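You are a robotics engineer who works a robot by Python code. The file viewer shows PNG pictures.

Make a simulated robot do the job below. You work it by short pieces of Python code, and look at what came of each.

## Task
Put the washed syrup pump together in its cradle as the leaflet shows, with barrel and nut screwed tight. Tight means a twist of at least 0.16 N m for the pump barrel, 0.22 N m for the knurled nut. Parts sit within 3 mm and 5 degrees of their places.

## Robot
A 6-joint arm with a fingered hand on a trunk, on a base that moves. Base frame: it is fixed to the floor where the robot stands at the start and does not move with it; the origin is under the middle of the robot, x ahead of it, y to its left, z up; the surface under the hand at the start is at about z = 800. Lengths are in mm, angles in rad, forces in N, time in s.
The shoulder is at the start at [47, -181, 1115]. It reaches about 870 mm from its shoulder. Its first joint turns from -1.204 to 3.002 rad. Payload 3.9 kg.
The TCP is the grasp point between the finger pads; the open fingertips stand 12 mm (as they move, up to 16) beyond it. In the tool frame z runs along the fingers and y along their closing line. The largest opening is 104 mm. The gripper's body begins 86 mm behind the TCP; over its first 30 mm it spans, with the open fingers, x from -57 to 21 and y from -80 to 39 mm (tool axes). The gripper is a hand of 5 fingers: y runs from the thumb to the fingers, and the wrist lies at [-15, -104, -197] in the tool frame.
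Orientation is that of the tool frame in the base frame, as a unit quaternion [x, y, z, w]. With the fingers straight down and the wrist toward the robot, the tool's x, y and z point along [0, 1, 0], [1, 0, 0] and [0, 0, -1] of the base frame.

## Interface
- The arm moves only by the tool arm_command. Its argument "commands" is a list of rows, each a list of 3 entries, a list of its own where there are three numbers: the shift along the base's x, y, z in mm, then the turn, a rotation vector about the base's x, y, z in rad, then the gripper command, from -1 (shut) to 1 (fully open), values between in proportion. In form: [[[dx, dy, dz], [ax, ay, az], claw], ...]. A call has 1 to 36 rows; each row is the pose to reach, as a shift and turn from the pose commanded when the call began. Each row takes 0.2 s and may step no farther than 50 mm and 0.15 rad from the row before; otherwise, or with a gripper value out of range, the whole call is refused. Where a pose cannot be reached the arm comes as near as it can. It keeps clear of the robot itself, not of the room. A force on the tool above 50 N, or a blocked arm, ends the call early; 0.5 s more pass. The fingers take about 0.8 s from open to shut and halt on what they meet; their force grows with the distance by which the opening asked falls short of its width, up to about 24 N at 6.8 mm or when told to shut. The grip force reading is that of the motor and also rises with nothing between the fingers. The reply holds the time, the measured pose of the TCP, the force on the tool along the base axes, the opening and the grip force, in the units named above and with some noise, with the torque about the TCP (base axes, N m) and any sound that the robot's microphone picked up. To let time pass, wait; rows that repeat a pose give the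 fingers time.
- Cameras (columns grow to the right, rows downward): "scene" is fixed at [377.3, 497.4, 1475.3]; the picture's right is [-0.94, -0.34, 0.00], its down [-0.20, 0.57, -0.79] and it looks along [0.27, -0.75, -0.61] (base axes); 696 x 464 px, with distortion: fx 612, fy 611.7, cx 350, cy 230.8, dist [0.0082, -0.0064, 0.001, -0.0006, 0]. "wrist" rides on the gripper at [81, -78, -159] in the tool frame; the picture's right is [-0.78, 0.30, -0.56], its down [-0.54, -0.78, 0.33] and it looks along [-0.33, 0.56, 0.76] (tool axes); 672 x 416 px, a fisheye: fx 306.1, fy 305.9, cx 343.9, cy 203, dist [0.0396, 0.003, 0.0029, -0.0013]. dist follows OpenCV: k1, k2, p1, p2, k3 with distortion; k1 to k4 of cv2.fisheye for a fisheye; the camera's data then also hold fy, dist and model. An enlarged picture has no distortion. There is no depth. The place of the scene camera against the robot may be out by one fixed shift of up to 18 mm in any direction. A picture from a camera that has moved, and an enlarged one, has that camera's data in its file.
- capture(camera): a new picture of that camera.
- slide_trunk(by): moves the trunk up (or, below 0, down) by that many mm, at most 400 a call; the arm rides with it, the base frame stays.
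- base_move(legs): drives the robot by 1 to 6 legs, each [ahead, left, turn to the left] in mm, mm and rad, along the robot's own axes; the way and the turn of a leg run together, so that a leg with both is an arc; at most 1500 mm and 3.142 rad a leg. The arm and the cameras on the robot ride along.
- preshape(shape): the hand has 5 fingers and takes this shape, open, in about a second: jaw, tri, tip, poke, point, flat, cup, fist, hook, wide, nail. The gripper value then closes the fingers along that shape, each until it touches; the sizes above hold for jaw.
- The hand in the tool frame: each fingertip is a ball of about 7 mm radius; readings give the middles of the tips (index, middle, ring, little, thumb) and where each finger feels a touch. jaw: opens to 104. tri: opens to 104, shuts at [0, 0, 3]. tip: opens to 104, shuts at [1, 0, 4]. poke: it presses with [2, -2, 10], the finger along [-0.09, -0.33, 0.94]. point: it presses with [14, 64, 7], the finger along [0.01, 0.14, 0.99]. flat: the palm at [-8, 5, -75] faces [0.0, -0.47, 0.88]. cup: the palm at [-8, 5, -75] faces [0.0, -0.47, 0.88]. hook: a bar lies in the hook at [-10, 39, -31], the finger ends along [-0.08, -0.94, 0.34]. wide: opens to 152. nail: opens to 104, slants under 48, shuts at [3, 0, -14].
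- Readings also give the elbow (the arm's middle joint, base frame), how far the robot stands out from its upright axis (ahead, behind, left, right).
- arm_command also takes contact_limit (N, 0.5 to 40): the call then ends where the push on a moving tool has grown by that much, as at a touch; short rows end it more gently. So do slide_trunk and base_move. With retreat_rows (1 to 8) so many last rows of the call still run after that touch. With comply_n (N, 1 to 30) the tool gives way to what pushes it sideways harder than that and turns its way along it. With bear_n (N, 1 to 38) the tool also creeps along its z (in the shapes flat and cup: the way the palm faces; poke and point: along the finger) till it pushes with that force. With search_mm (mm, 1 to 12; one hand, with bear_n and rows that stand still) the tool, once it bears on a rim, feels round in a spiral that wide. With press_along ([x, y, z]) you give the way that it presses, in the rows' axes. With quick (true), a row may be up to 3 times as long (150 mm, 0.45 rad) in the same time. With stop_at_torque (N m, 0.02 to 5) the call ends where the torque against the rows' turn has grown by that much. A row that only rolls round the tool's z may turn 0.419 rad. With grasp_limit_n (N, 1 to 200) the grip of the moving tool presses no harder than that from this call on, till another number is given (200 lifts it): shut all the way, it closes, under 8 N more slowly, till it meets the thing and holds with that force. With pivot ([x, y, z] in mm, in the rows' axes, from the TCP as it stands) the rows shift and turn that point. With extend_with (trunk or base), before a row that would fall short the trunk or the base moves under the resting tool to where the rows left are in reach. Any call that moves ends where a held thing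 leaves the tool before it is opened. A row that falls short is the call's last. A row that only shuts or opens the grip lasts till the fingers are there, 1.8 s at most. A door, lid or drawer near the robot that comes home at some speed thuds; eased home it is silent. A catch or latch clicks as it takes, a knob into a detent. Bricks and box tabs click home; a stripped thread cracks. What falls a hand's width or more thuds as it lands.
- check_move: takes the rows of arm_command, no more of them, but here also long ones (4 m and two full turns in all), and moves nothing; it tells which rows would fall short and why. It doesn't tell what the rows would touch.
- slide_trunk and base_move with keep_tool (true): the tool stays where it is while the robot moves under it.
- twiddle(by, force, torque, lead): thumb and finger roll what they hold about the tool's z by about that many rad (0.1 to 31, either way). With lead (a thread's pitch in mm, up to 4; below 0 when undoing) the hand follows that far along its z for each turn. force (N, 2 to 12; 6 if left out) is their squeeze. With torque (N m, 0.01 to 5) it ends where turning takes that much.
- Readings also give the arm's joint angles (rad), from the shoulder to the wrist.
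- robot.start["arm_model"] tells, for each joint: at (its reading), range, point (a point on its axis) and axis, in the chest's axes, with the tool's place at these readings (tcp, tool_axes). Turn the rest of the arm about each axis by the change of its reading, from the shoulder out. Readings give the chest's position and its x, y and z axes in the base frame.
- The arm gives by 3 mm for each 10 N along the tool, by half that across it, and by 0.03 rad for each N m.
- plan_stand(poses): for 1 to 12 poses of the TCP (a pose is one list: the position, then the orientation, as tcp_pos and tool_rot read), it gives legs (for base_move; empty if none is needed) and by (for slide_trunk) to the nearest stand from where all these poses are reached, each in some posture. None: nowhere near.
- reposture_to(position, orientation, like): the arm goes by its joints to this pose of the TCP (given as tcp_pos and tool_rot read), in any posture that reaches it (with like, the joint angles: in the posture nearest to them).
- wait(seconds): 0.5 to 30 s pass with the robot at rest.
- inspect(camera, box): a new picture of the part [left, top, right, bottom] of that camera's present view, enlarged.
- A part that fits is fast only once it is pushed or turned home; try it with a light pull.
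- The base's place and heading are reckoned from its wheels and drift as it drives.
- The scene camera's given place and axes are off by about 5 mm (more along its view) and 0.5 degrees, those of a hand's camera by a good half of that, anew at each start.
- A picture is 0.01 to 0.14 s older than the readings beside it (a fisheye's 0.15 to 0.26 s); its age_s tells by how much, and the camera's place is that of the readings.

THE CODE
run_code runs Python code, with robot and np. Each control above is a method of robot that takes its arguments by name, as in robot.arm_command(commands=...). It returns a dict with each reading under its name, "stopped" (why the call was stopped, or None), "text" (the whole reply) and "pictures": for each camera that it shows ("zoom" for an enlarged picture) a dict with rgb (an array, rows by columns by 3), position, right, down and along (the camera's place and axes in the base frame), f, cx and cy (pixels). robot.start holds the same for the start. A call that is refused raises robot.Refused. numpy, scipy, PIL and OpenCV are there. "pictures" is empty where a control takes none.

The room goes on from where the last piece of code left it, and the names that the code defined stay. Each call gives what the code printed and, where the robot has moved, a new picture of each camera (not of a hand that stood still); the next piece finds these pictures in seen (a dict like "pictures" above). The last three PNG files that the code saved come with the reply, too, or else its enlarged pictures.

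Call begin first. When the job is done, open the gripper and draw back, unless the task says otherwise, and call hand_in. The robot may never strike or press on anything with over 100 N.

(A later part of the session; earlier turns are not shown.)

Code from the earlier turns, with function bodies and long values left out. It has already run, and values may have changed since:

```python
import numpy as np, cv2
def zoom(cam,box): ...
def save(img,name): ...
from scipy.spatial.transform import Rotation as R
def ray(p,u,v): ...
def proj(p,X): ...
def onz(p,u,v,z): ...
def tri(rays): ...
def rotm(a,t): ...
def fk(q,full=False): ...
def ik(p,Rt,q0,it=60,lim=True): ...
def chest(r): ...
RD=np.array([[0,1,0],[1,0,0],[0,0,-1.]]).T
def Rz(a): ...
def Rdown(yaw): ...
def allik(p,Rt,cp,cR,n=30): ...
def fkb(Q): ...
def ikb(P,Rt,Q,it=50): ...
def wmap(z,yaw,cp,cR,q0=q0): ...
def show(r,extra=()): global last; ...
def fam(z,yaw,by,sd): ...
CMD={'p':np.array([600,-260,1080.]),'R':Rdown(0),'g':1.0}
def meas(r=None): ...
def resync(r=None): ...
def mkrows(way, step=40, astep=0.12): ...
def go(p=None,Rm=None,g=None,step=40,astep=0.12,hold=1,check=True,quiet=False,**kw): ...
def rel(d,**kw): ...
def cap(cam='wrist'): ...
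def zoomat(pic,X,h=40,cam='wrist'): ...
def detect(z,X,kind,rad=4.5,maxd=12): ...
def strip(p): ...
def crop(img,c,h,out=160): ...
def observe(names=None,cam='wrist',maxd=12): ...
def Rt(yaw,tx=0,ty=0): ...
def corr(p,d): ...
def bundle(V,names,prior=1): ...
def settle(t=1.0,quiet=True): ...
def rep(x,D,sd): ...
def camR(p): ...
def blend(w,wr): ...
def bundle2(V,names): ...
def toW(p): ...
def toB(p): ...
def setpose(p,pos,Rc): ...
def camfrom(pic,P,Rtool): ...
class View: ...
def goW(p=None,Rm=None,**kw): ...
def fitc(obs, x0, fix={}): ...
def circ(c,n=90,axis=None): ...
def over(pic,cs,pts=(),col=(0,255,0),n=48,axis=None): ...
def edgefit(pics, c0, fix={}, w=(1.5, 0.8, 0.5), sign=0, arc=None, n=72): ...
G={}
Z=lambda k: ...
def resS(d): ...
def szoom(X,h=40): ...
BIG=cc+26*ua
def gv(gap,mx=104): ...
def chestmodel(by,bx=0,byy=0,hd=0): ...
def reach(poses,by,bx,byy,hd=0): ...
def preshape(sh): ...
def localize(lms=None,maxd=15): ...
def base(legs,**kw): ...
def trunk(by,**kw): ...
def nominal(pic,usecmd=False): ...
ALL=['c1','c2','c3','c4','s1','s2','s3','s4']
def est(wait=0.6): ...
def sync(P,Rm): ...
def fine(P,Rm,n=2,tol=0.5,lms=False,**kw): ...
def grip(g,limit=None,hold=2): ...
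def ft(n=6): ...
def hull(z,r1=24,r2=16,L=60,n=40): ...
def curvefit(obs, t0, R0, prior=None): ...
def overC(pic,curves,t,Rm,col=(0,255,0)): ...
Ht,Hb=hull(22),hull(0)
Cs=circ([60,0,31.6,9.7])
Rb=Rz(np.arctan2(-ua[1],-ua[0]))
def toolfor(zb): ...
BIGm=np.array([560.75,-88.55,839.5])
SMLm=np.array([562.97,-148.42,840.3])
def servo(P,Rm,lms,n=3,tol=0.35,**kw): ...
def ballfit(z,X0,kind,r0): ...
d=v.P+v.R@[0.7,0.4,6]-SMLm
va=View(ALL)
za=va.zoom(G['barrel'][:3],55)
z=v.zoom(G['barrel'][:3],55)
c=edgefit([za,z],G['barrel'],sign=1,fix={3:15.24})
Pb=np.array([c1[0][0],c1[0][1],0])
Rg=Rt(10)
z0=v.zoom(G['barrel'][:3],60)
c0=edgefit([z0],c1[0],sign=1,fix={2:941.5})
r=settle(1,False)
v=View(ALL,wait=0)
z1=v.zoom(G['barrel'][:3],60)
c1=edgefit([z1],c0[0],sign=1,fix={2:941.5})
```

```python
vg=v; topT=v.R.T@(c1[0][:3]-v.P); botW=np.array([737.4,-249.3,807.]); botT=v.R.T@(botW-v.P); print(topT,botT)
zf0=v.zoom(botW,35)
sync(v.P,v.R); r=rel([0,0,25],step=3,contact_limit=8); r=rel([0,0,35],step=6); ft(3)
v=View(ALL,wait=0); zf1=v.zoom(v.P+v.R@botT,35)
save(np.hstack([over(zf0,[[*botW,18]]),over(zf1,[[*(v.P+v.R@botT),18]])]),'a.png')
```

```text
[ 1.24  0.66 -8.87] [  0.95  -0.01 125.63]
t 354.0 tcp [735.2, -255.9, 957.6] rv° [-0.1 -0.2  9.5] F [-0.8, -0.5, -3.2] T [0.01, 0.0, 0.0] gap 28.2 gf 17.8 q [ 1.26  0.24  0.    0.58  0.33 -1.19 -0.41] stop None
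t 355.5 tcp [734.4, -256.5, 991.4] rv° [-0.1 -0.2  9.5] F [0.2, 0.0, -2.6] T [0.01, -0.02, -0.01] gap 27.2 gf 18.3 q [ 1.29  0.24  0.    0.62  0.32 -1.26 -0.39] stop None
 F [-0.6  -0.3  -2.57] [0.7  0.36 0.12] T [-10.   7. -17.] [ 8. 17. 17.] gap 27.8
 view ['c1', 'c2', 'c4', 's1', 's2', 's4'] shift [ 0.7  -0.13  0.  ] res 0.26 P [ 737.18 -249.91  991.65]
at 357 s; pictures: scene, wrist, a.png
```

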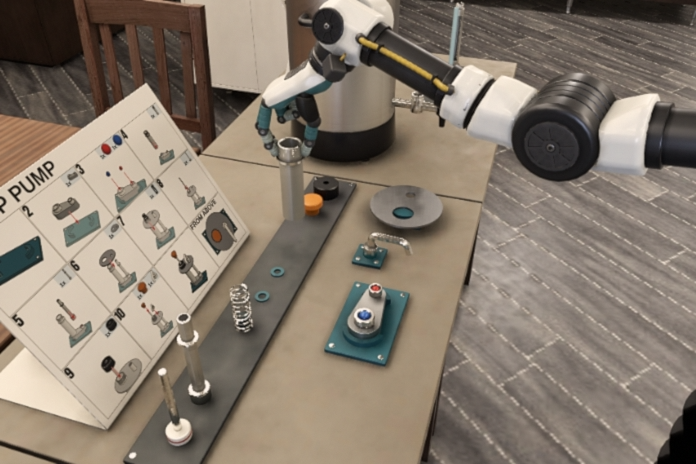

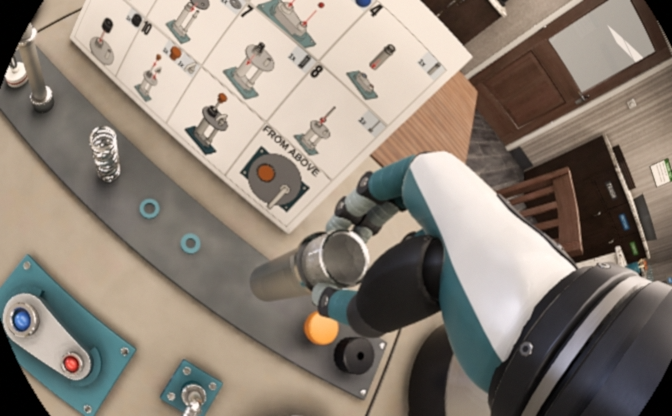

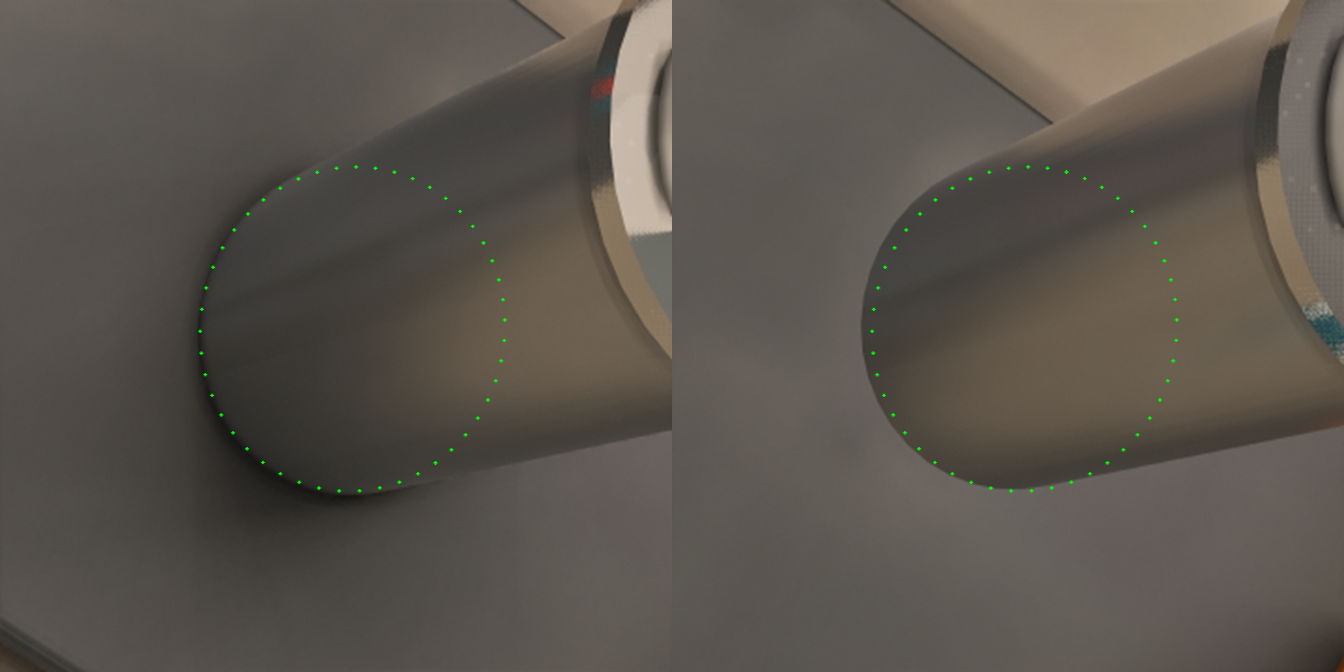

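```python
sync(v.P,v.R); Rg=Rt(35)
goW([680,-160,995],Rt(20),step=15,astep=0.06,quiet=True)
goW([561,-89,990],Rg,step=15,astep=0.06,quiet=True)
goW(np.array([BIGm[0],BIGm[1],850])-Rg@botT,Rg,step=5)
v=View(ALL); Bw=v.P+v.R@botT; zf=v.zoom(Bw,35); zt=v.zoom(v.P+v.R@topT,60); zs=szoom(Bw,30); zst=szoom(v.P,30)
save(np.hstack([over(zf,[[*Bw,18]]),over(zt,[[*(v.P+v.R@topT),15.4]])]),'a.png'); save(np.hstack([over(zs,[[*Bw,18],[*BIGm,14.6]]),over(zst,[[*(v.P+v.R@topT),15.4]])]),'b.png'); print(Bw)
```

```text
t 363.7 tcp [558.9, -96.1, 976.1] rv° [ 0.1  0.2 34.7] F [-0.6, -0.5, -2.7] T [0.0, -0.02, -0.05] gap 27.7 gf 17.9 q [ 0.67  0.1   0.    1.86  0.48 -1.89 -0.36] stop None
 view ['c1', 'c2', 'c3', 'c4', 's4'] shift [ 0.69 -0.54  0.36] res 0.45 P [560.14 -90.72 976.4 ]
[559.29 -89.89 850.77]
at 365 s; pictures: scene, wrist, a.png, b.png
```

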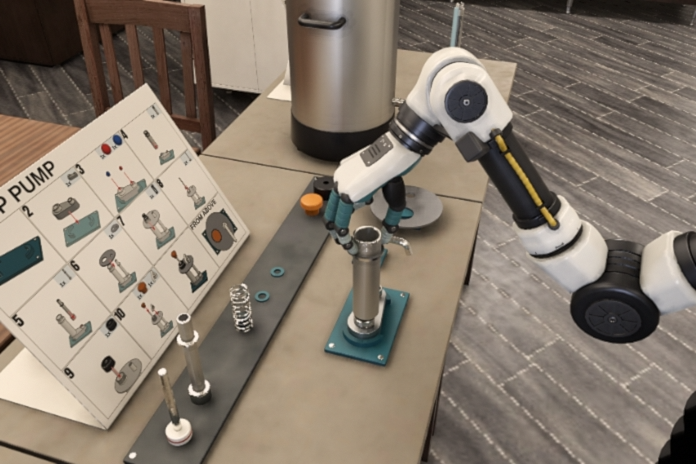

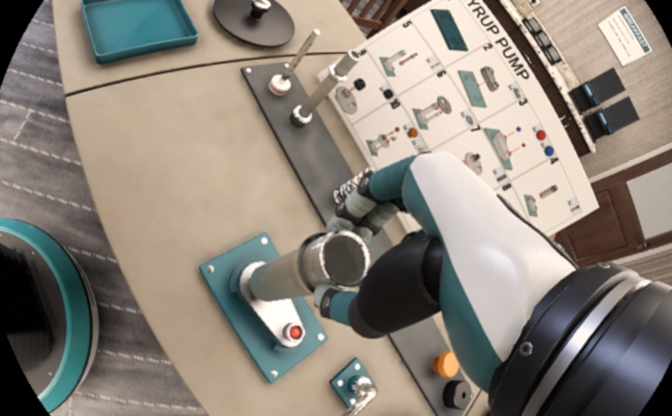

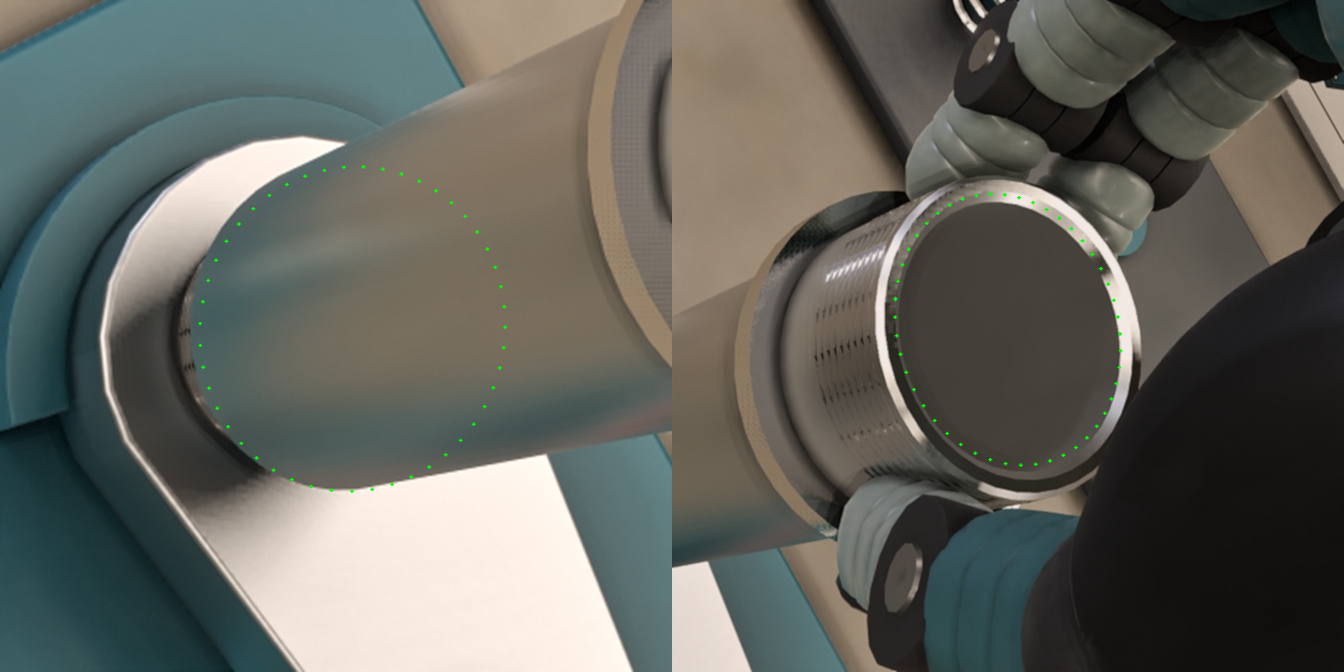

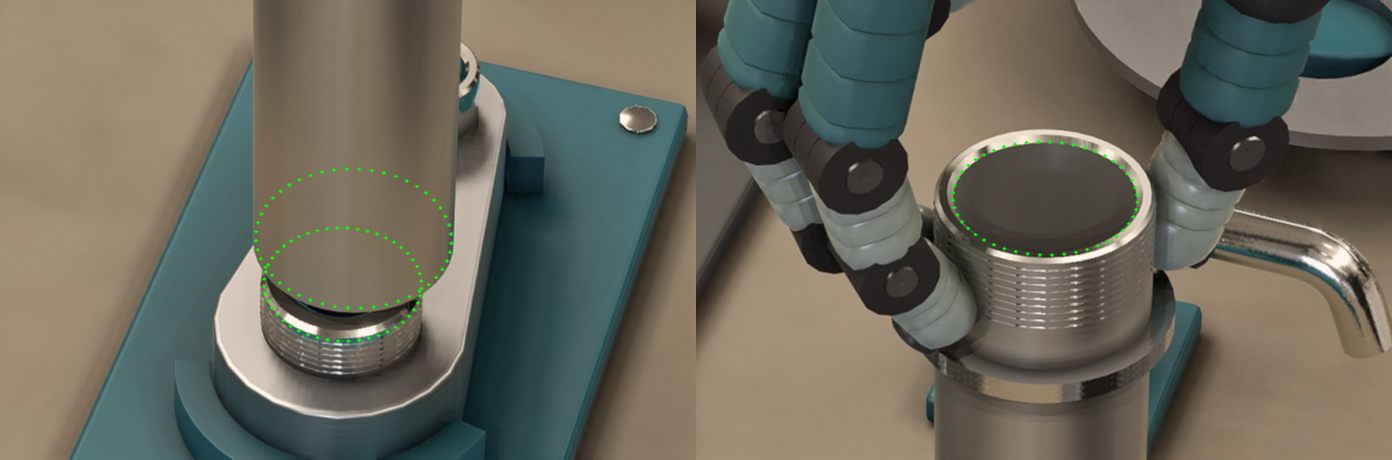

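```python
cb_,e=fitc([(zf,[(250,195),(215,238),(195,290),(190,335),(198,385),(230,440),(280,477),(340,490)]),(zs,[(256,250),(275,283),(310,303),(355,310),(400,302),(435,280),(451,252)])],[*Bw,18],{3:18}); print(cb_,e)
cb2=edgefit([zf],cb_,fix={2:cb_[2],3:18},arc=(110,250),w=(1,0.5)); print(cb2)
ct=edgefit([zt,zst],[*(v.P+v.R@topT),15.4],sign=1,w=(1.5,0.7)); print(ct)
ct2,e=fitc([(zt,[(905-672,270),(940-672,218),(990-672,203),(1060-672,222),(1108-672,285),(1120-672,350),(1095-672,440),(1020-672,476),(945-672,440),(903-672,360)]),(zst,[(949-696,198),(980-696,157),(1045-696,142),(1110-696,157),(1141-696,197),(1110-696,240),(1045-696,255),(980-696,240)])],[*(v.P+v.R@topT),15.4]); print(ct2,e)
ax=ct2[:3]-cb_[:3]; print(ax,np.degrees(ax[:2]/ax[2]))
```

```text
[558.66 -88.98 851.02  18.  ] 0.42
(array([558.3 , -88.99, 851.02,  18.  ]), (64, np.float64(0.11)))
(array([560.18, -90.16, 984.53,  15.28]), (131, np.float64(0.06)))
[560.31 -90.41 984.32  15.61] 0.51
[  1.64  -1.42 133.31] [ 0.71 -0.61]
at 365 s; pictures: none, as the robot has not moved
```

```python
botT=v.R.T@(np.array([558.45,-89.0,851.0])-v.P); topT=v.R.T@(np.array([560.2,-90.25,984.5])-v.P); axT=(botT-topT)/np.linalg.norm(botT-topT); print(botT,topT)
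def upright(yaw,axT):
    Rm=Rt(yaw); a=Rm@axT; w=np.cross(a,[0,0,-1.]); return R.from_rotvec(w/np.linalg.norm(w)*np.arcsin(np.linalg.norm(w))).as_matrix()@Rm
def servopt(X,Rm,ptT,lms=ALL,n=3,tol=0.35):
    X=np.array(X,float)
    for i in range(n+1):
        v=View(lms,wait=0.8,verbose=False); e=X-(v.P+v.R@ptT); sync(v.P,v.R); er=np.degrees(R.from_matrix(Rm@v.R.T).as_rotvec())
        if (np.abs(e[:2]).max()<tol and abs(e[2])<1.2 and np.abs(er[:2]).max()<0.5) or i==n: break
        if np.abs(er[:2]).max()<0.4 and abs(er[2])<1: goW(v.P+e,v.R,quiet=True)
        else: goW(X-Rm@ptT,Rm,quiet=True,step=5)
    print(' servo',list(v.obs),'pt at',v.P+v.R@ptT,'err',e,er,'iter',i); return v
Rg=upright(35,axT)
v=servopt([BIGm[0],BIGm[1],846],Rg,botT)
r=rel([0,0,-16],step=0.8,contact_limit=5); v=View(ALL); print('foot',v.P+v.R@botT); ft(2)
Bw=v.P+v.R@botT; save(np.hstack([v.zoom(Bw,35)['rgb'],cv2.resize(szoom(Bw,30)['rgb'],(1016,672))]),'a.png')
```

```text
[  2.16  -0.18 125.4 ] [ 0.37  0.3  -8.1 ]
 servo ['c1', 'c2', 'c3', 'c4', 's4'] pt at [560.66 -88.73 845.92] err [0.09 0.18 0.08] [ 0.03 -0.07  0.25] iter 3
t 374.3 tcp [560.7, -93.6, 960.6] rv° [-0.7 -0.4 34.3] F [-1.2, -1.8, -1.8] T [-0.01, -0.01, -0.02] gap 27.8 gf 17.8 q [ 0.64  0.08  0.    1.85  0.44 -1.85 -0.39] stop stopped in row 19: the force on the tool changed by as much as was asked; the commanded pose now lies on the row's line, as far along as the tool got
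 view ['c1', 'c2', 'c3', 'c4', 's4'] shift [ 0.54 -0.38 -0.07] res 0.51 P [561.74 -89.11 960.02]
foot [561.57 -88.78 834.6 ]
 F [-0.7 -0.5 -2.1] [0.1 0.3 0.1] T [ 15. -15. -60.] [15. 15.  0.] gap 27.2
at 376 s; pictures: scene, wrist, a.png
```

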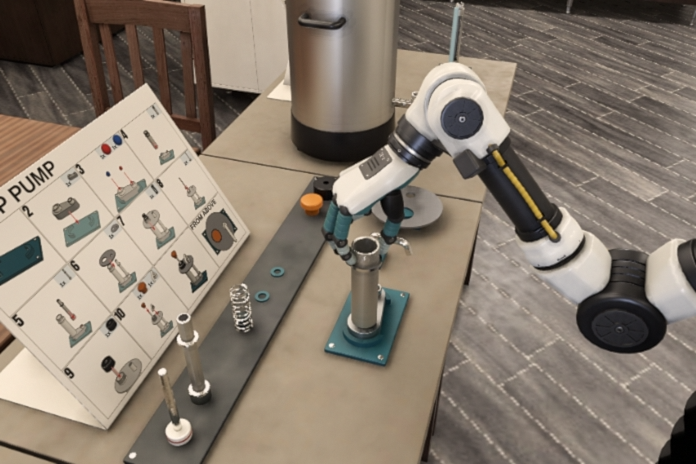

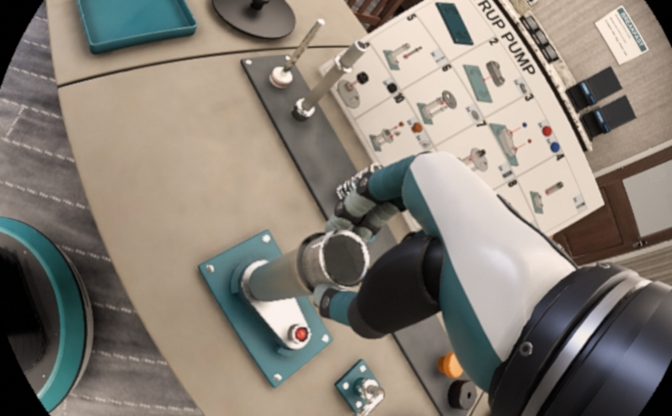

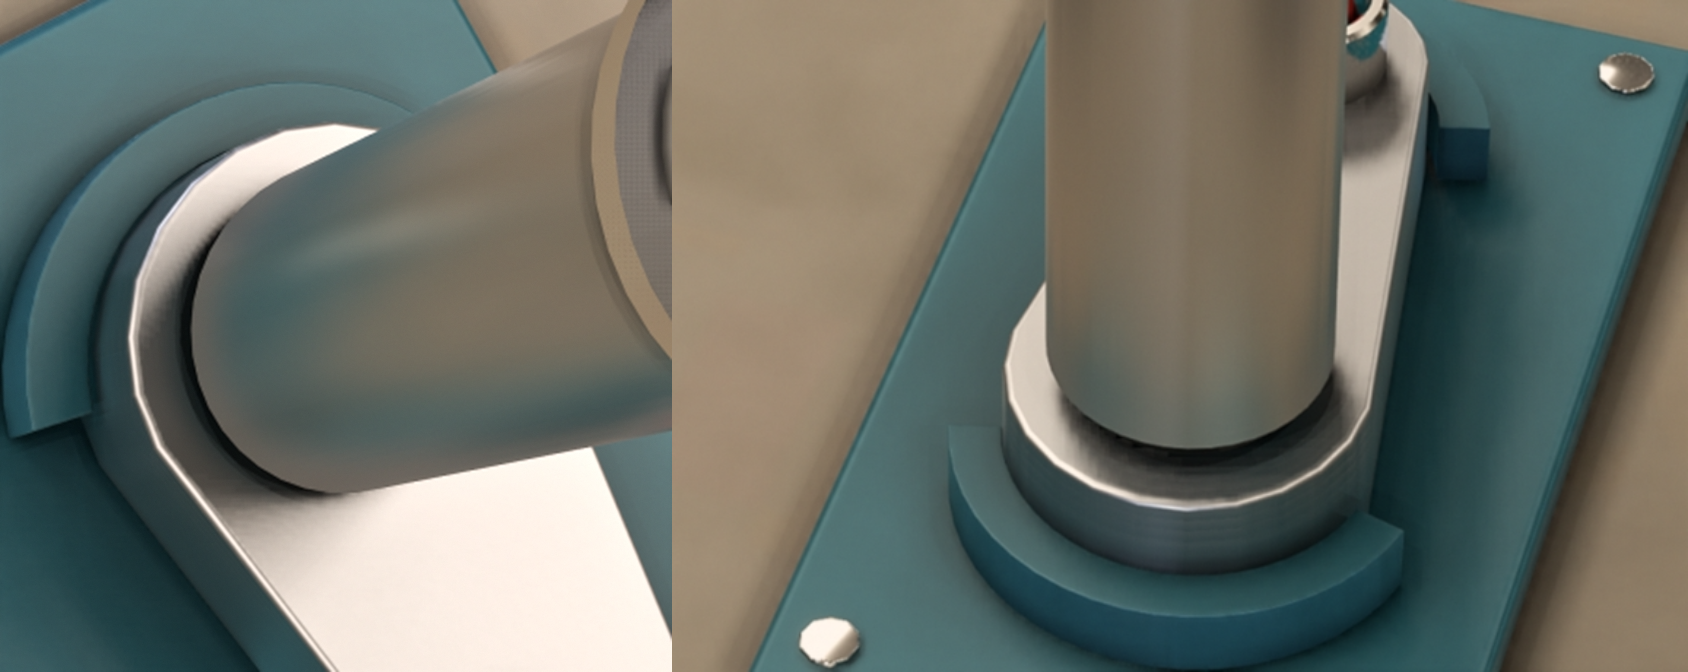

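```python
def turn(deg,axisW,step=0.06,bear=None,torque=None,dz=0,hold=1,**kw):
    c=toB([axisW[0],axisW[1],0]); p0=CMD['p']; n=int(np.ceil(abs(np.radians(deg))/step)); rows=[]
    for i in range(1,n+1):
        a=np.radians(deg)*i/n; d=p0-c; d[2]=0; sh=Rz(a)@d-d; sh[2]=dz*i/n
        rows.append([sh.round(3).tolist(),[0,0,round(a,5)],CMD['g']])
    rows+=[rows[-1]]*hold
    t=robot.check_move(commands=rows)['text']
    if 'would fall short' in t: raise RuntimeError(t)
    if bear: kw['bear_n']=bear
    if torque: kw['stop_at_torque']=torque
    r=robot.arm_command(commands=rows,**kw); resync(r); show(r); return r
for a in (-50,-60,-70,-80,15,25):
    print(a,robot.check_move(commands=[[[0,0,0],[0,0,np.radians(a)],-1]])['text'][:90])
sync(v.P,v.R); AXB=np.array([BIGm[0],BIGm[1]])
r=turn(-55,AXB,bear=4,torque=0.15); print(r['text'][-400:])
v=View(ALL); print('foot',v.P+v.R@botT,'top',v.P+v.R@topT); ft(2)
```

```text
-50 every row is in reach
fingertips at the last pose, as now bent (base frame): [[583.0, -90.
-60 would fall short: row 1 (row 1: the arm would meet the robot's body; short by 0.0 mm and 0
-70 would fall short: row 1 (row 1: the arm would meet the robot's body; short by 0.0 mm and 0
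-80 would fall short: row 1 (row 1: the arm would meet the robot's body; short by 0.0 mm and 0
15 every row is in reach
fingertips at the last pose, as now bent (base frame): [[567.0, -71.
25 every row is in reach
fingertips at the last pose, as now bent (base frame): [[564.0, -71.
t 380.1 tcp [559.6, -94.1, 958.3] rv° [ -0.8  -0.2 -20.5] F [-1.5, 0.7, 2.0] T [0.04, 0.04, 0.07] gap 27.1 gf 17.8 q [ 0.6  -0.25  0.    1.79 -0.47 -1.7   0.18] stop None
es: [0.599, -0.251, 0.0, 1.789, -0.471, -1.696, 0.185]
elbow: [230.2, 6.8, 961.9]
joints allow a turn about the tool's z of: [0.0, -1.571]
trunk travel left (down, up): [-324.0, 133.0]
robot x, y, heading: [15.8, 109.2, -0.015]
stands out: [602.0, 312.0, 287.0, 285.0]
chest position: [-1.4, 105.4, 1220.2]
chest axes: [[0.9987, -0.0145, -0.0488], [0.0146, 0.9999, 0.0015], [0.0488, -0.0022, 0.9988]]
 view ['c3', 'c4', 's1'] shift [ 1.22 -0.44  0.49] res 0.17 P [561.48 -89.59 959.48]
foot [561.93 -89.2  834.06] top [561.89 -89.23 967.58]
 F [-1.3   0.15  1.85] [0.5  0.45 0.35] T [-5. -5. 30.] [15.  5. 20.] gap 27.1
at 382 s; pictures: scene, wrist, 1137_zoom.png, 1138_zoom.png, 1139_zoom.png
```

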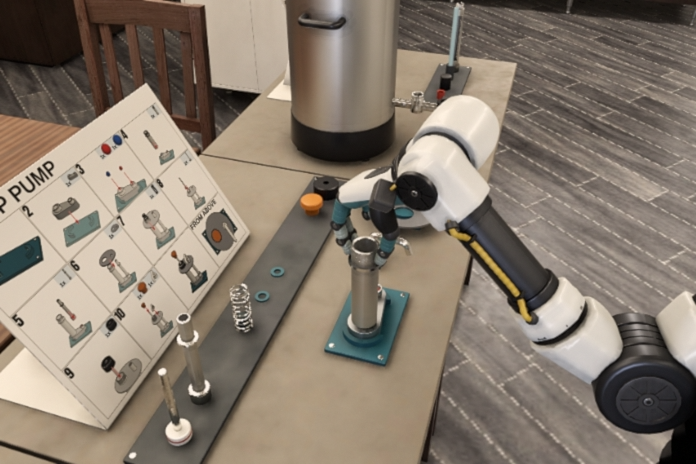

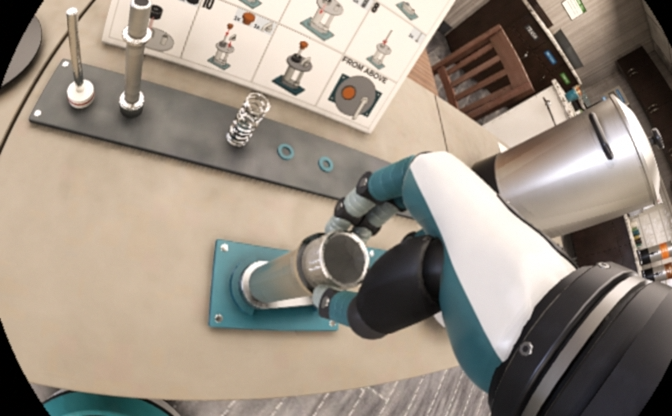

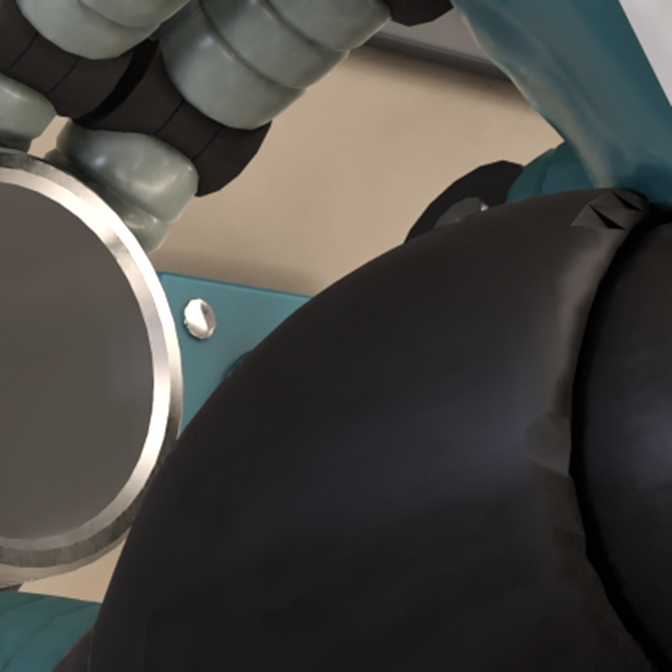

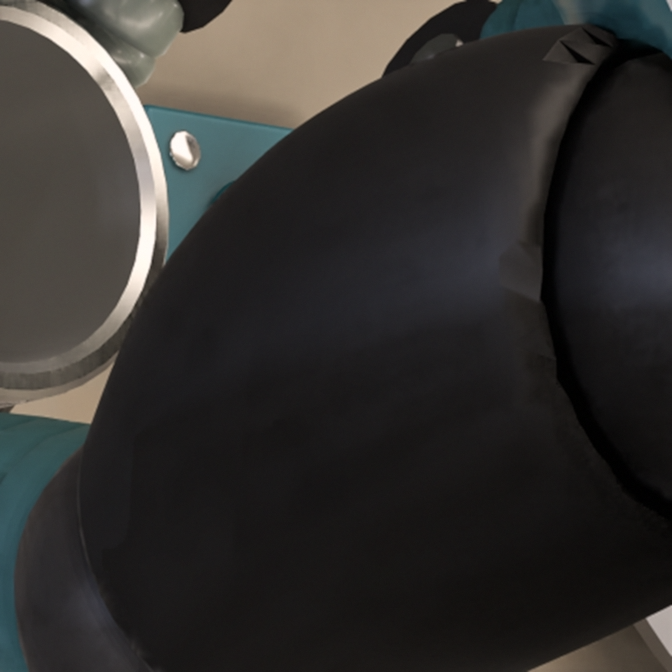

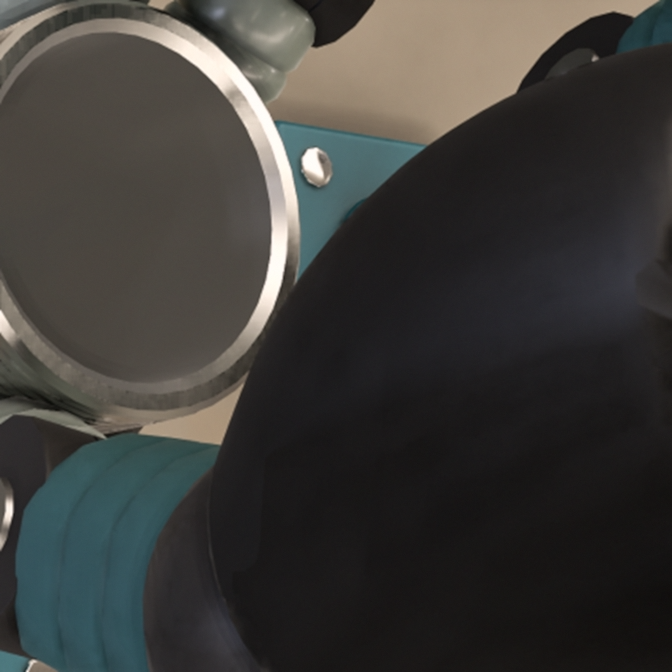

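```python
def toph(c0,r=15.3,sign=1):
    zs=szoom(c0[:3],30); zw=VV.zoom(c0[:3],60)
    c,q=edgefit([zs,zw],[*c0[:3],r],sign=sign,w=(1.2,0.6),fix={3:r}); return c,q
TOP=np.array([561.5,-89,967.5]); TURNED=55
def bstroke(y0=58,deg=-78,step=0.07,torque=0.13,limit=18,bear=3):
    global TOP,VV,TURNED
    grip_=robot.arm_command(commands=[[[0,0,0],[0,0,0],gv(52)]]*2); CMD['g']=gv(52); globals()['last']=grip_
    Pe,Re=est(0.5); sync(Pe,Re)
    goW([TOP[0],TOP[1],TOP[2]-8.5],Rt(y0),quiet=True,astep=0.14)
    VV=View(ALL,wait=0.8,verbose=False); c,q=toph(TOP); TOP=c[:3]; print('top',TOP,q,'turned',round(TURNED),'hand off',VV.P-TOP)
    sync(VV.P,VV.R)
    if np.abs((VV.P-TOP)[:2]).max()>0.8: goW([TOP[0],TOP[1],TOP[2]-8.5],VV.R,quiet=True)
    r=robot.arm_command(commands=[[[0,0,0],[0,0,0],-1]]*3,grasp_limit_n=limit); CMD['g']=-1
    y_a=np.degrees(R.from_matrix(meas(r)[1]@RD.T).as_rotvec()[2])
    r=turn(deg,TOP,step=step,bear=bear,torque=torque)
    TURNED+=y_a-np.degrees(R.from_matrix(meas(r)[1]@RD.T).as_rotvec()[2])
    return r
for i in range(3):
    r=bstroke()
    if r['stopped']: break
save(szoom([561,-89,835],30)['rgb'],'a.png')
```

```text
top [560.69 -88.45 967.96] (140, np.float64(0.12)) turned 55 hand off [  0.09  -1.03 -10.34]
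t 394.9 tcp [560.8, -92.3, 957.6] rv° [ -0.1  -0.4 -20.6] F [-0.6, 0.1, 3.7] T [-0.01, 0.01, 0.05] gap 27.0 gf 18.0 q [ 0.59 -0.25  0.    1.79 -0.46 -1.69  0.2 ] stop None
top [560.8  -88.51 967.6 ] (140, np.float64(0.05)) turned 133 hand off [ 0.55  0.05 -8.46]
t 406.3 tcp [560.0, -93.1, 958.1] rv° [  0.2   0.  -20.4] F [0.1, 0.1, 2.5] T [-0.03, -0.04, 0.03] gap 26.7 gf 18.1 q [ 0.6  -0.24  0.    1.79 -0.45 -1.7   0.2 ] stop None
top [560.92 -88.57 967.24] (138, np.float64(0.06)) turned 211 hand off [ 0.43 -0.65 -7.57]
t 418.0 tcp [558.7, -92.5, 957.9] rv° [ -0.1  -0.1 -20.5] F [-1.6, -1.2, 3.0] T [-0.01, 0.03, 0.02] gap 27.9 gf 17.7 q [ 0.6  -0.25  0.    1.8  -0.46 -1.7   0.19] stop None
at 418 s; pictures: scene, wrist, a.png
```

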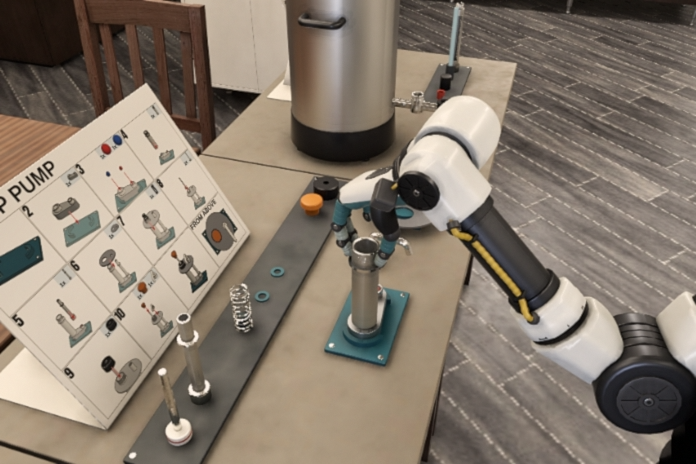

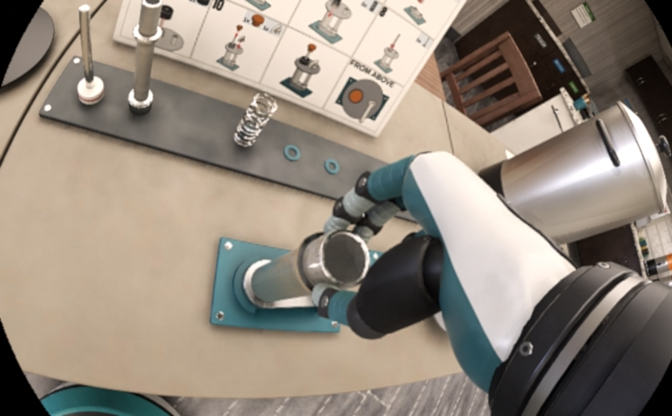

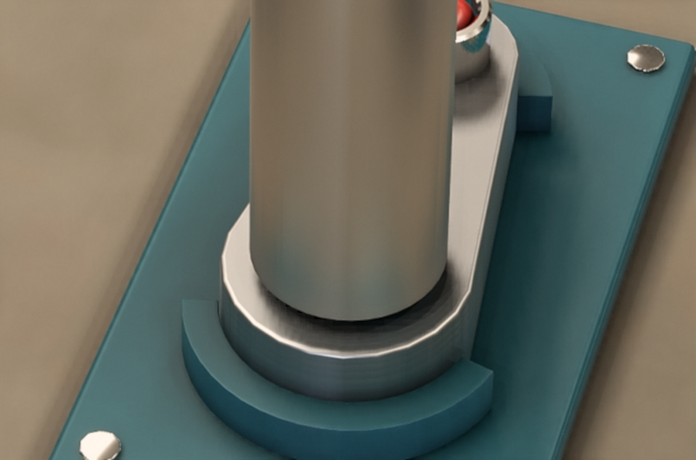

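```python
for i in range(5):
    r=bstroke()
    if r['stopped']: break
save(szoom([561,-89,835],30)['rgb'],'a.png')
```

```text
top [560.76 -88.44 967.  ] (138, np.float64(0.09)) turned 289 hand off [ 0.3  -0.45 -7.19]
t 430.1 tcp [559.3, -93.8, 959.2] rv° [  0.    0.  -20.6] F [0.7, -1.3, 2.5] T [0.0, -0.02, 0.05] gap 26.5 gf 18.1 q [ 0.6  -0.25  0.    1.8  -0.46 -1.7   0.19] stop None
top [560.7  -88.55 966.6 ] (141, np.float64(0.06)) turned 367 hand off [ 0.36  0.05 -8.25]
t 442.0 tcp [559.8, -93.4, 957.6] rv° [  0.2   0.  -20.5] F [1.0, 0.6, 3.2] T [-0.03, -0.03, 0.02] gap 28.3 gf 18.0 q [ 0.6  -0.24  0.    1.79 -0.45 -1.7   0.2 ] stop None
top [560.7  -88.29 966.55] (139, np.float64(0.05)) turned 445 hand off [ 0.37 -0.05 -8.08]
t 453.8 tcp [559.9, -92.0, 956.5] rv° [ -0.1  -0.6 -20.5] F [0.5, 1.2, 2.9] T [0.01, -0.01, 0.01] gap 27.6 gf 18.1 q [ 0.59 -0.25  0.    1.8  -0.46 -1.69  0.19] stop None
top [560.87 -88.51 966.05] (141, np.float64(0.06)) turned 522 hand off [ 0.39  0.53 -6.37]
t 465.7 tcp [559.4, -92.8, 958.2] rv° [  0.2   0.2 -20.5] F [0.3, -2.7, 2.8] T [-0.05, -0.05, 0.05] gap 26.4 gf 18.0 q [ 0.6  -0.24  0.    1.79 -0.45 -1.71  0.2 ] stop None
top [560.86 -88.4  965.73] (140, np.float64(0.08)) turned 600 hand off [ 0.76 -1.72 -7.64]
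t 477.9 tcp [560.1, -92.3, 956.0] rv° [  0.    0.  -20.4] F [-0.8, 0.2, 2.5] T [0.0, 0.0, 0.0] gap 27.6 gf 17.7 q [ 0.59 -0.25  0.    1.79 -0.46 -1.7   0.19] stop None
at 478 s; pictures: scene, wrist, a.png
```

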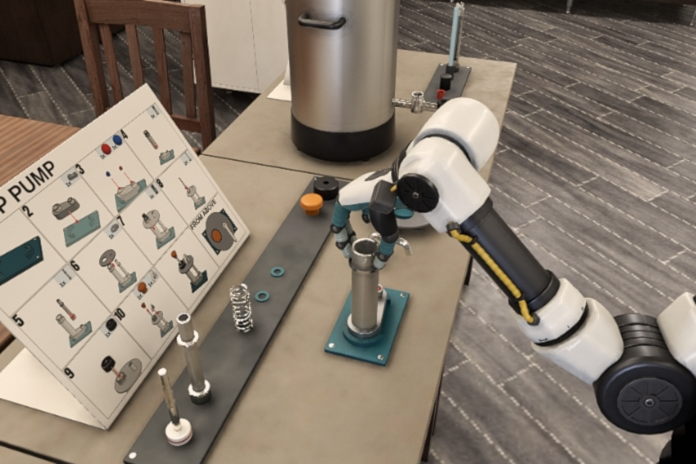

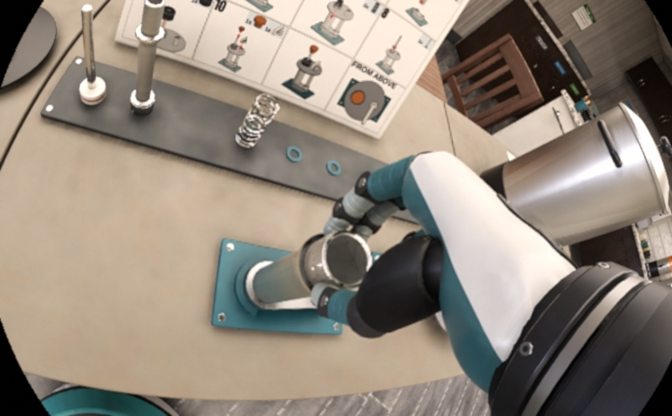

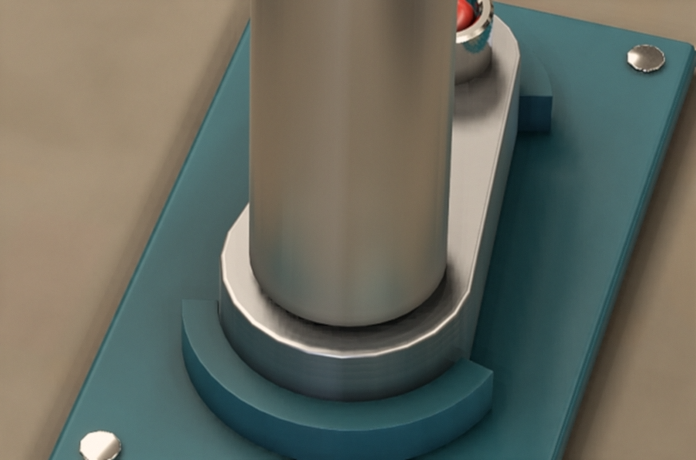

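```python
for i in range(6):
    r=bstroke(step=0.05,torque=0.12)
    if r['stopped']: break
ft(4)
save(szoom([561,-89,835],30)['rgb'],'a.png')
```

```text
top [560.67 -88.45 965.35] (139, np.float64(0.1)) turned 678 hand off [ 0.59 -1.27 -7.06]
t 492.0 tcp [559.8, -92.0, 955.1] rv° [  0.   -0.3 -20.8] F [-0.6, 0.1, 2.1] T [-0.01, -0.03, 0.04] gap 29.3 gf 17.8 q [ 0.59 -0.25  0.    1.8  -0.46 -1.69  0.2 ] stop None
top [560.87 -88.49 965.03] (141, np.float64(0.07)) turned 756 hand off [-0.01 -1.78 -7.51]
t 506.0 tcp [560.6, -92.7, 955.9] rv° [ -0.1  -0.1 -20.4] F [1.1, 1.5, 3.5] T [-0.02, -0.02, 0.03] gap 27.5 gf 18.3 q [ 0.59 -0.25  0.    1.79 -0.46 -1.69  0.19] stop None
top [560.94 -88.52 964.71] (141, np.float64(0.08)) turned 834 hand off [ 1.34 -0.54 -8.1 ]
t 519.9 tcp [559.1, -93.5, 955.0] rv° [ -0.1  -0.1 -20.5] F [1.0, -1.1, 2.6] T [-0.01, -0.04, 0.01] gap 26.5 gf 17.6 q [ 0.59 -0.25  0.    1.79 -0.46 -1.69  0.2 ] stop None
top [561.01 -88.42 964.48] (139, np.float64(0.05)) turned 911 hand off [ 1.06  0.47 -6.63]
t 533.8 tcp [559.5, -93.6, 954.9] rv° [ -0.2   0.  -20.6] F [-1.2, -0.1, 4.3] T [-0.02, 0.01, 0.05] gap 27.8 gf 18.0 q [ 0.59 -0.24  0.    1.79 -0.45 -1.7   0.2 ] stop None
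top [560.92 -88.51 964.1 ] (138, np.float64(0.11)) turned 990 hand off [-0.14 -0.46 -8.81]
t 547.9 tcp [559.3, -92.0, 954.1] rv° [  0.   -0.5 -20.4] F [-0.8, 0.1, 3.4] T [0.0, -0.03, 0.09] gap 26.7 gf 18.0 q [ 0.58 -0.25  0.    1.8  -0.46 -1.68  0.19] stop None
top [561.26 -88.74 963.63] (139, np.float64(0.05)) turned 1067 hand off [ 1.02 -1.69 -7.54]
t 557.7 tcp [560.3, -91.6, 954.2] rv° [ 0.  -0.3 45. ] F [-1.6, 0.0, 0.4] T [0.0, 0.0, 0.13] gap 27.8 gf 17.8 q [ 0.66  0.14  0.    1.8   0.61 -1.86 -0.51] stop stopped in row 6: the torque grew by the amount asked; the commanded pose is now the measured one
 F [-1.05 -0.45  0.07] [0.52 0.34 0.23] T [-18.   5. 150.] [19. 21.  7.] gap 27.8
at 560 s; pictures: scene, wrist, a.png
```

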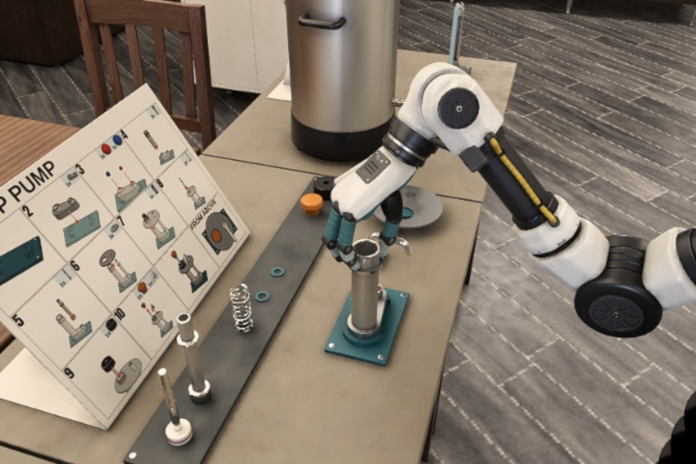

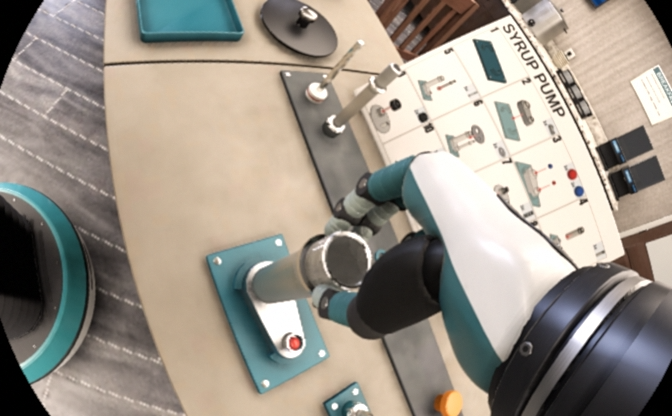

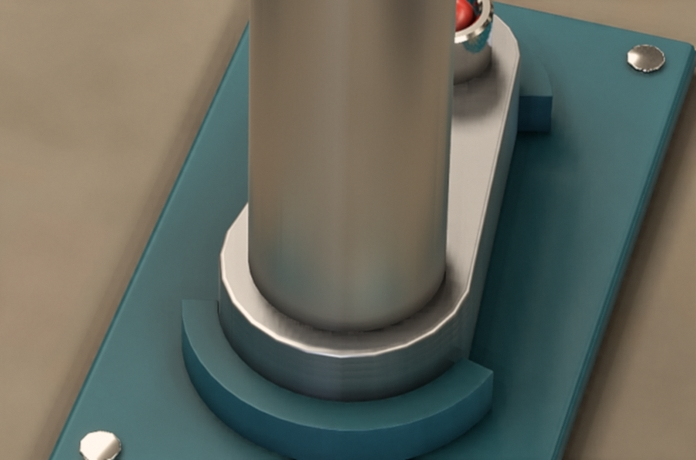

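```python
def tighten(axisW,target,stepdeg=2,maxn=14):
    for i in range(maxn):
        c=toB([axisW[0],axisW[1],0]); a=np.radians(-stepdeg); d=CMD['p']-c; d[2]=0; sh=Rz(a)@d-d
        rows=[[(sh*s).tolist(),[0,0,a*s],CMD['g']] for s in (0.5,1,1,1)]
        r=robot.arm_command(commands=rows); CMD['p']=CMD['p']+sh; CMD['R']=Rz(a)@CMD['R']; globals()['last']=r
        T=[r['torque'][2]]+[settle(0.5)['torque'][2] for k in range(3)]
        yw=np.degrees(R.from_matrix(meas()[1]@RD.T).as_rotvec()[2])
        print('yaw %.1f'%yw,'Tz',T,'mean %.3f'%np.mean(T),'F',last['contact_force'],'tips',last['fingertips'][0],last['fingertips'][4],r.get('sound'),r['stopped'])
        if np.mean(T)>=target or r['stopped']: break
    return r
robot.arm_command(commands=[[[0,0,0],[0,0,0],-1]]*2,grasp_limit_n=24)
r=tighten(TOP,0.23,maxn=8); print(r['text'][-300:])
```

```text
yaw 43.0 Tz [0.19, 0.18, 0.18, 0.17] mean 0.180 F [-1.1, 1.0, 2.0] tips [8.1, 19.9, 4.1] [0.4, -22.8, 3.8] None None
yaw 41.2 Tz [0.14, 0.13, 0.15, 0.15] mean 0.143 F [-0.4, 2.6, 0.1] tips [9.1, 19.5, 4.2] [0.0, -23.1, 3.2] None None
yaw 39.1 Tz [0.15, 0.14, 0.17, 0.23] mean 0.173 F [-0.8, -0.1, 0.0] tips [9.1, 19.5, 4.2] [0.0, -23.7, 2.7] None None
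yaw 37.2 Tz [0.21, 0.22, 0.21, 0.19] mean 0.208 F [-1.1, 0.5, 0.0] tips [9.1, 19.5, 4.2] [0.0, -23.7, 2.7] None None
yaw 35.3 Tz [0.21, 0.25, 0.2, 0.2] mean 0.215 F [-1.8, 0.7, 1.6] tips [9.4, 18.8, 4.2] [0.0, -23.7, 2.7] None None
yaw 33.5 Tz [0.26, 0.25, 0.26, 0.26] mean 0.258 F [-1.3, 1.8, -0.7] tips [9.4, 18.8, 4.2] [0.0, -23.7, 2.7] None None
 about the tool's z of: [0.873, -0.698]
trunk travel left (down, up): [-324.0, 133.0]
robot x, y, heading: [15.8, 109.2, -0.015]
stands out: [606.0, 312.0, 287.0, 310.0]
chest position: [0.5, 105.0, 1219.7]
chest axes: [[0.9987, -0.0144, -0.0493], [0.0145, 0.9999, 0.0019], [0.0493, -0.0026, 0.9988]]
at 575 s; pictures: scene, wrist
```

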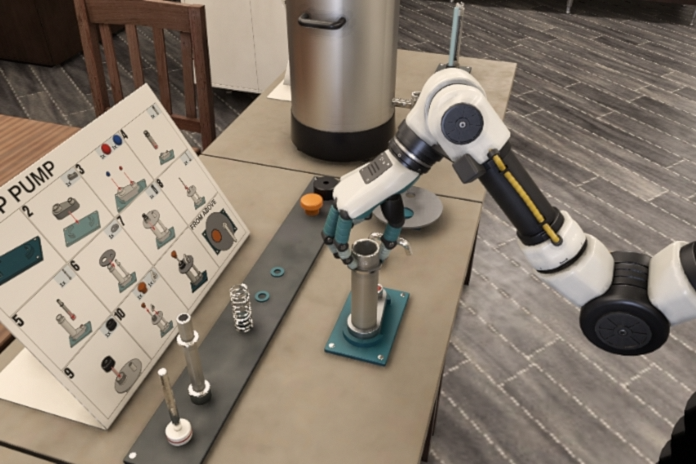

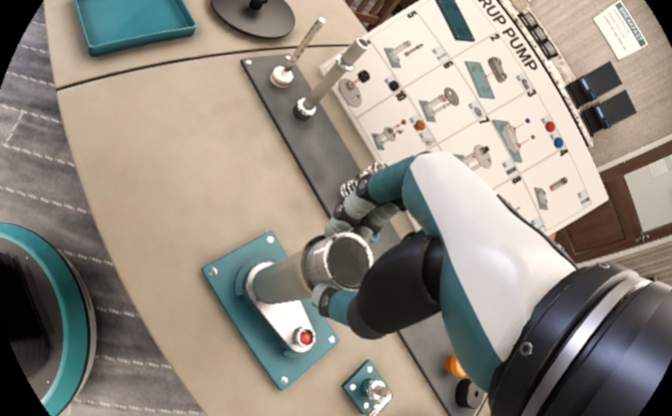

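```python
ft(5)
grip(gv(54),hold=3); ft(4)
Pe,Re=est(0); sync(Pe,Re)
goW([561,-89,1000],Rt(30),step=12,quiet=True)
goW([540,-130,1000],Rt(10),quiet=True)
VV=View(ALL); c,q=toph(TOP); TOP=c[:3]; print(TOP,q); zb1=VV.zoom([562,-120,830],50); zs=szoom([562,-120,830],40)
t_=np.array([BIG[0],BIG[1],807.5]); save(np.hstack([overC(zb1,[Ht,Cs],t_,Rb),cv2.resize(overC(zs,[Ht,Cs],t_,Rb),(1016,672))]),'a.png')
```

```text
F [-1.3   1.96 -0.1 ] [0.44 0.42 0.39] T [ -4.   2. 250.] [17. 12. 24.] gap 25.3
t 579.0 tcp [560.8, -92.4, 954.3] rv° [ 0.  -0.5 32.6] F [-0.4, 1.2, 0.8] T [0.0, 0.01, 0.02] gap 53.5 gf 0.1 q [ 0.62  0.08  0.    1.85  0.43 -1.83 -0.37] stop None
   tips [[9.4, 34.7, 4.3], [-8.1, 33.7, 3.7], [-25.0, -6.6, -55.9]] [0.3, -35.0, 2.1] touch None
 F [-0.5  -0.1   0.35] [0.67 0.38 0.21] T [ -5. -10. -17.] [11.  7. 13.] gap 53.5
 view ['c1', 'c2', 'c3', 'c4'] shift [ 0.19 -0.45  0.38] res 0.22 P [ 540.15 -130.27 1000.81]
[561.4  -88.93 963.54] (122, np.float64(0.06))
at 584 s; pictures: scene, wrist, a.png
```

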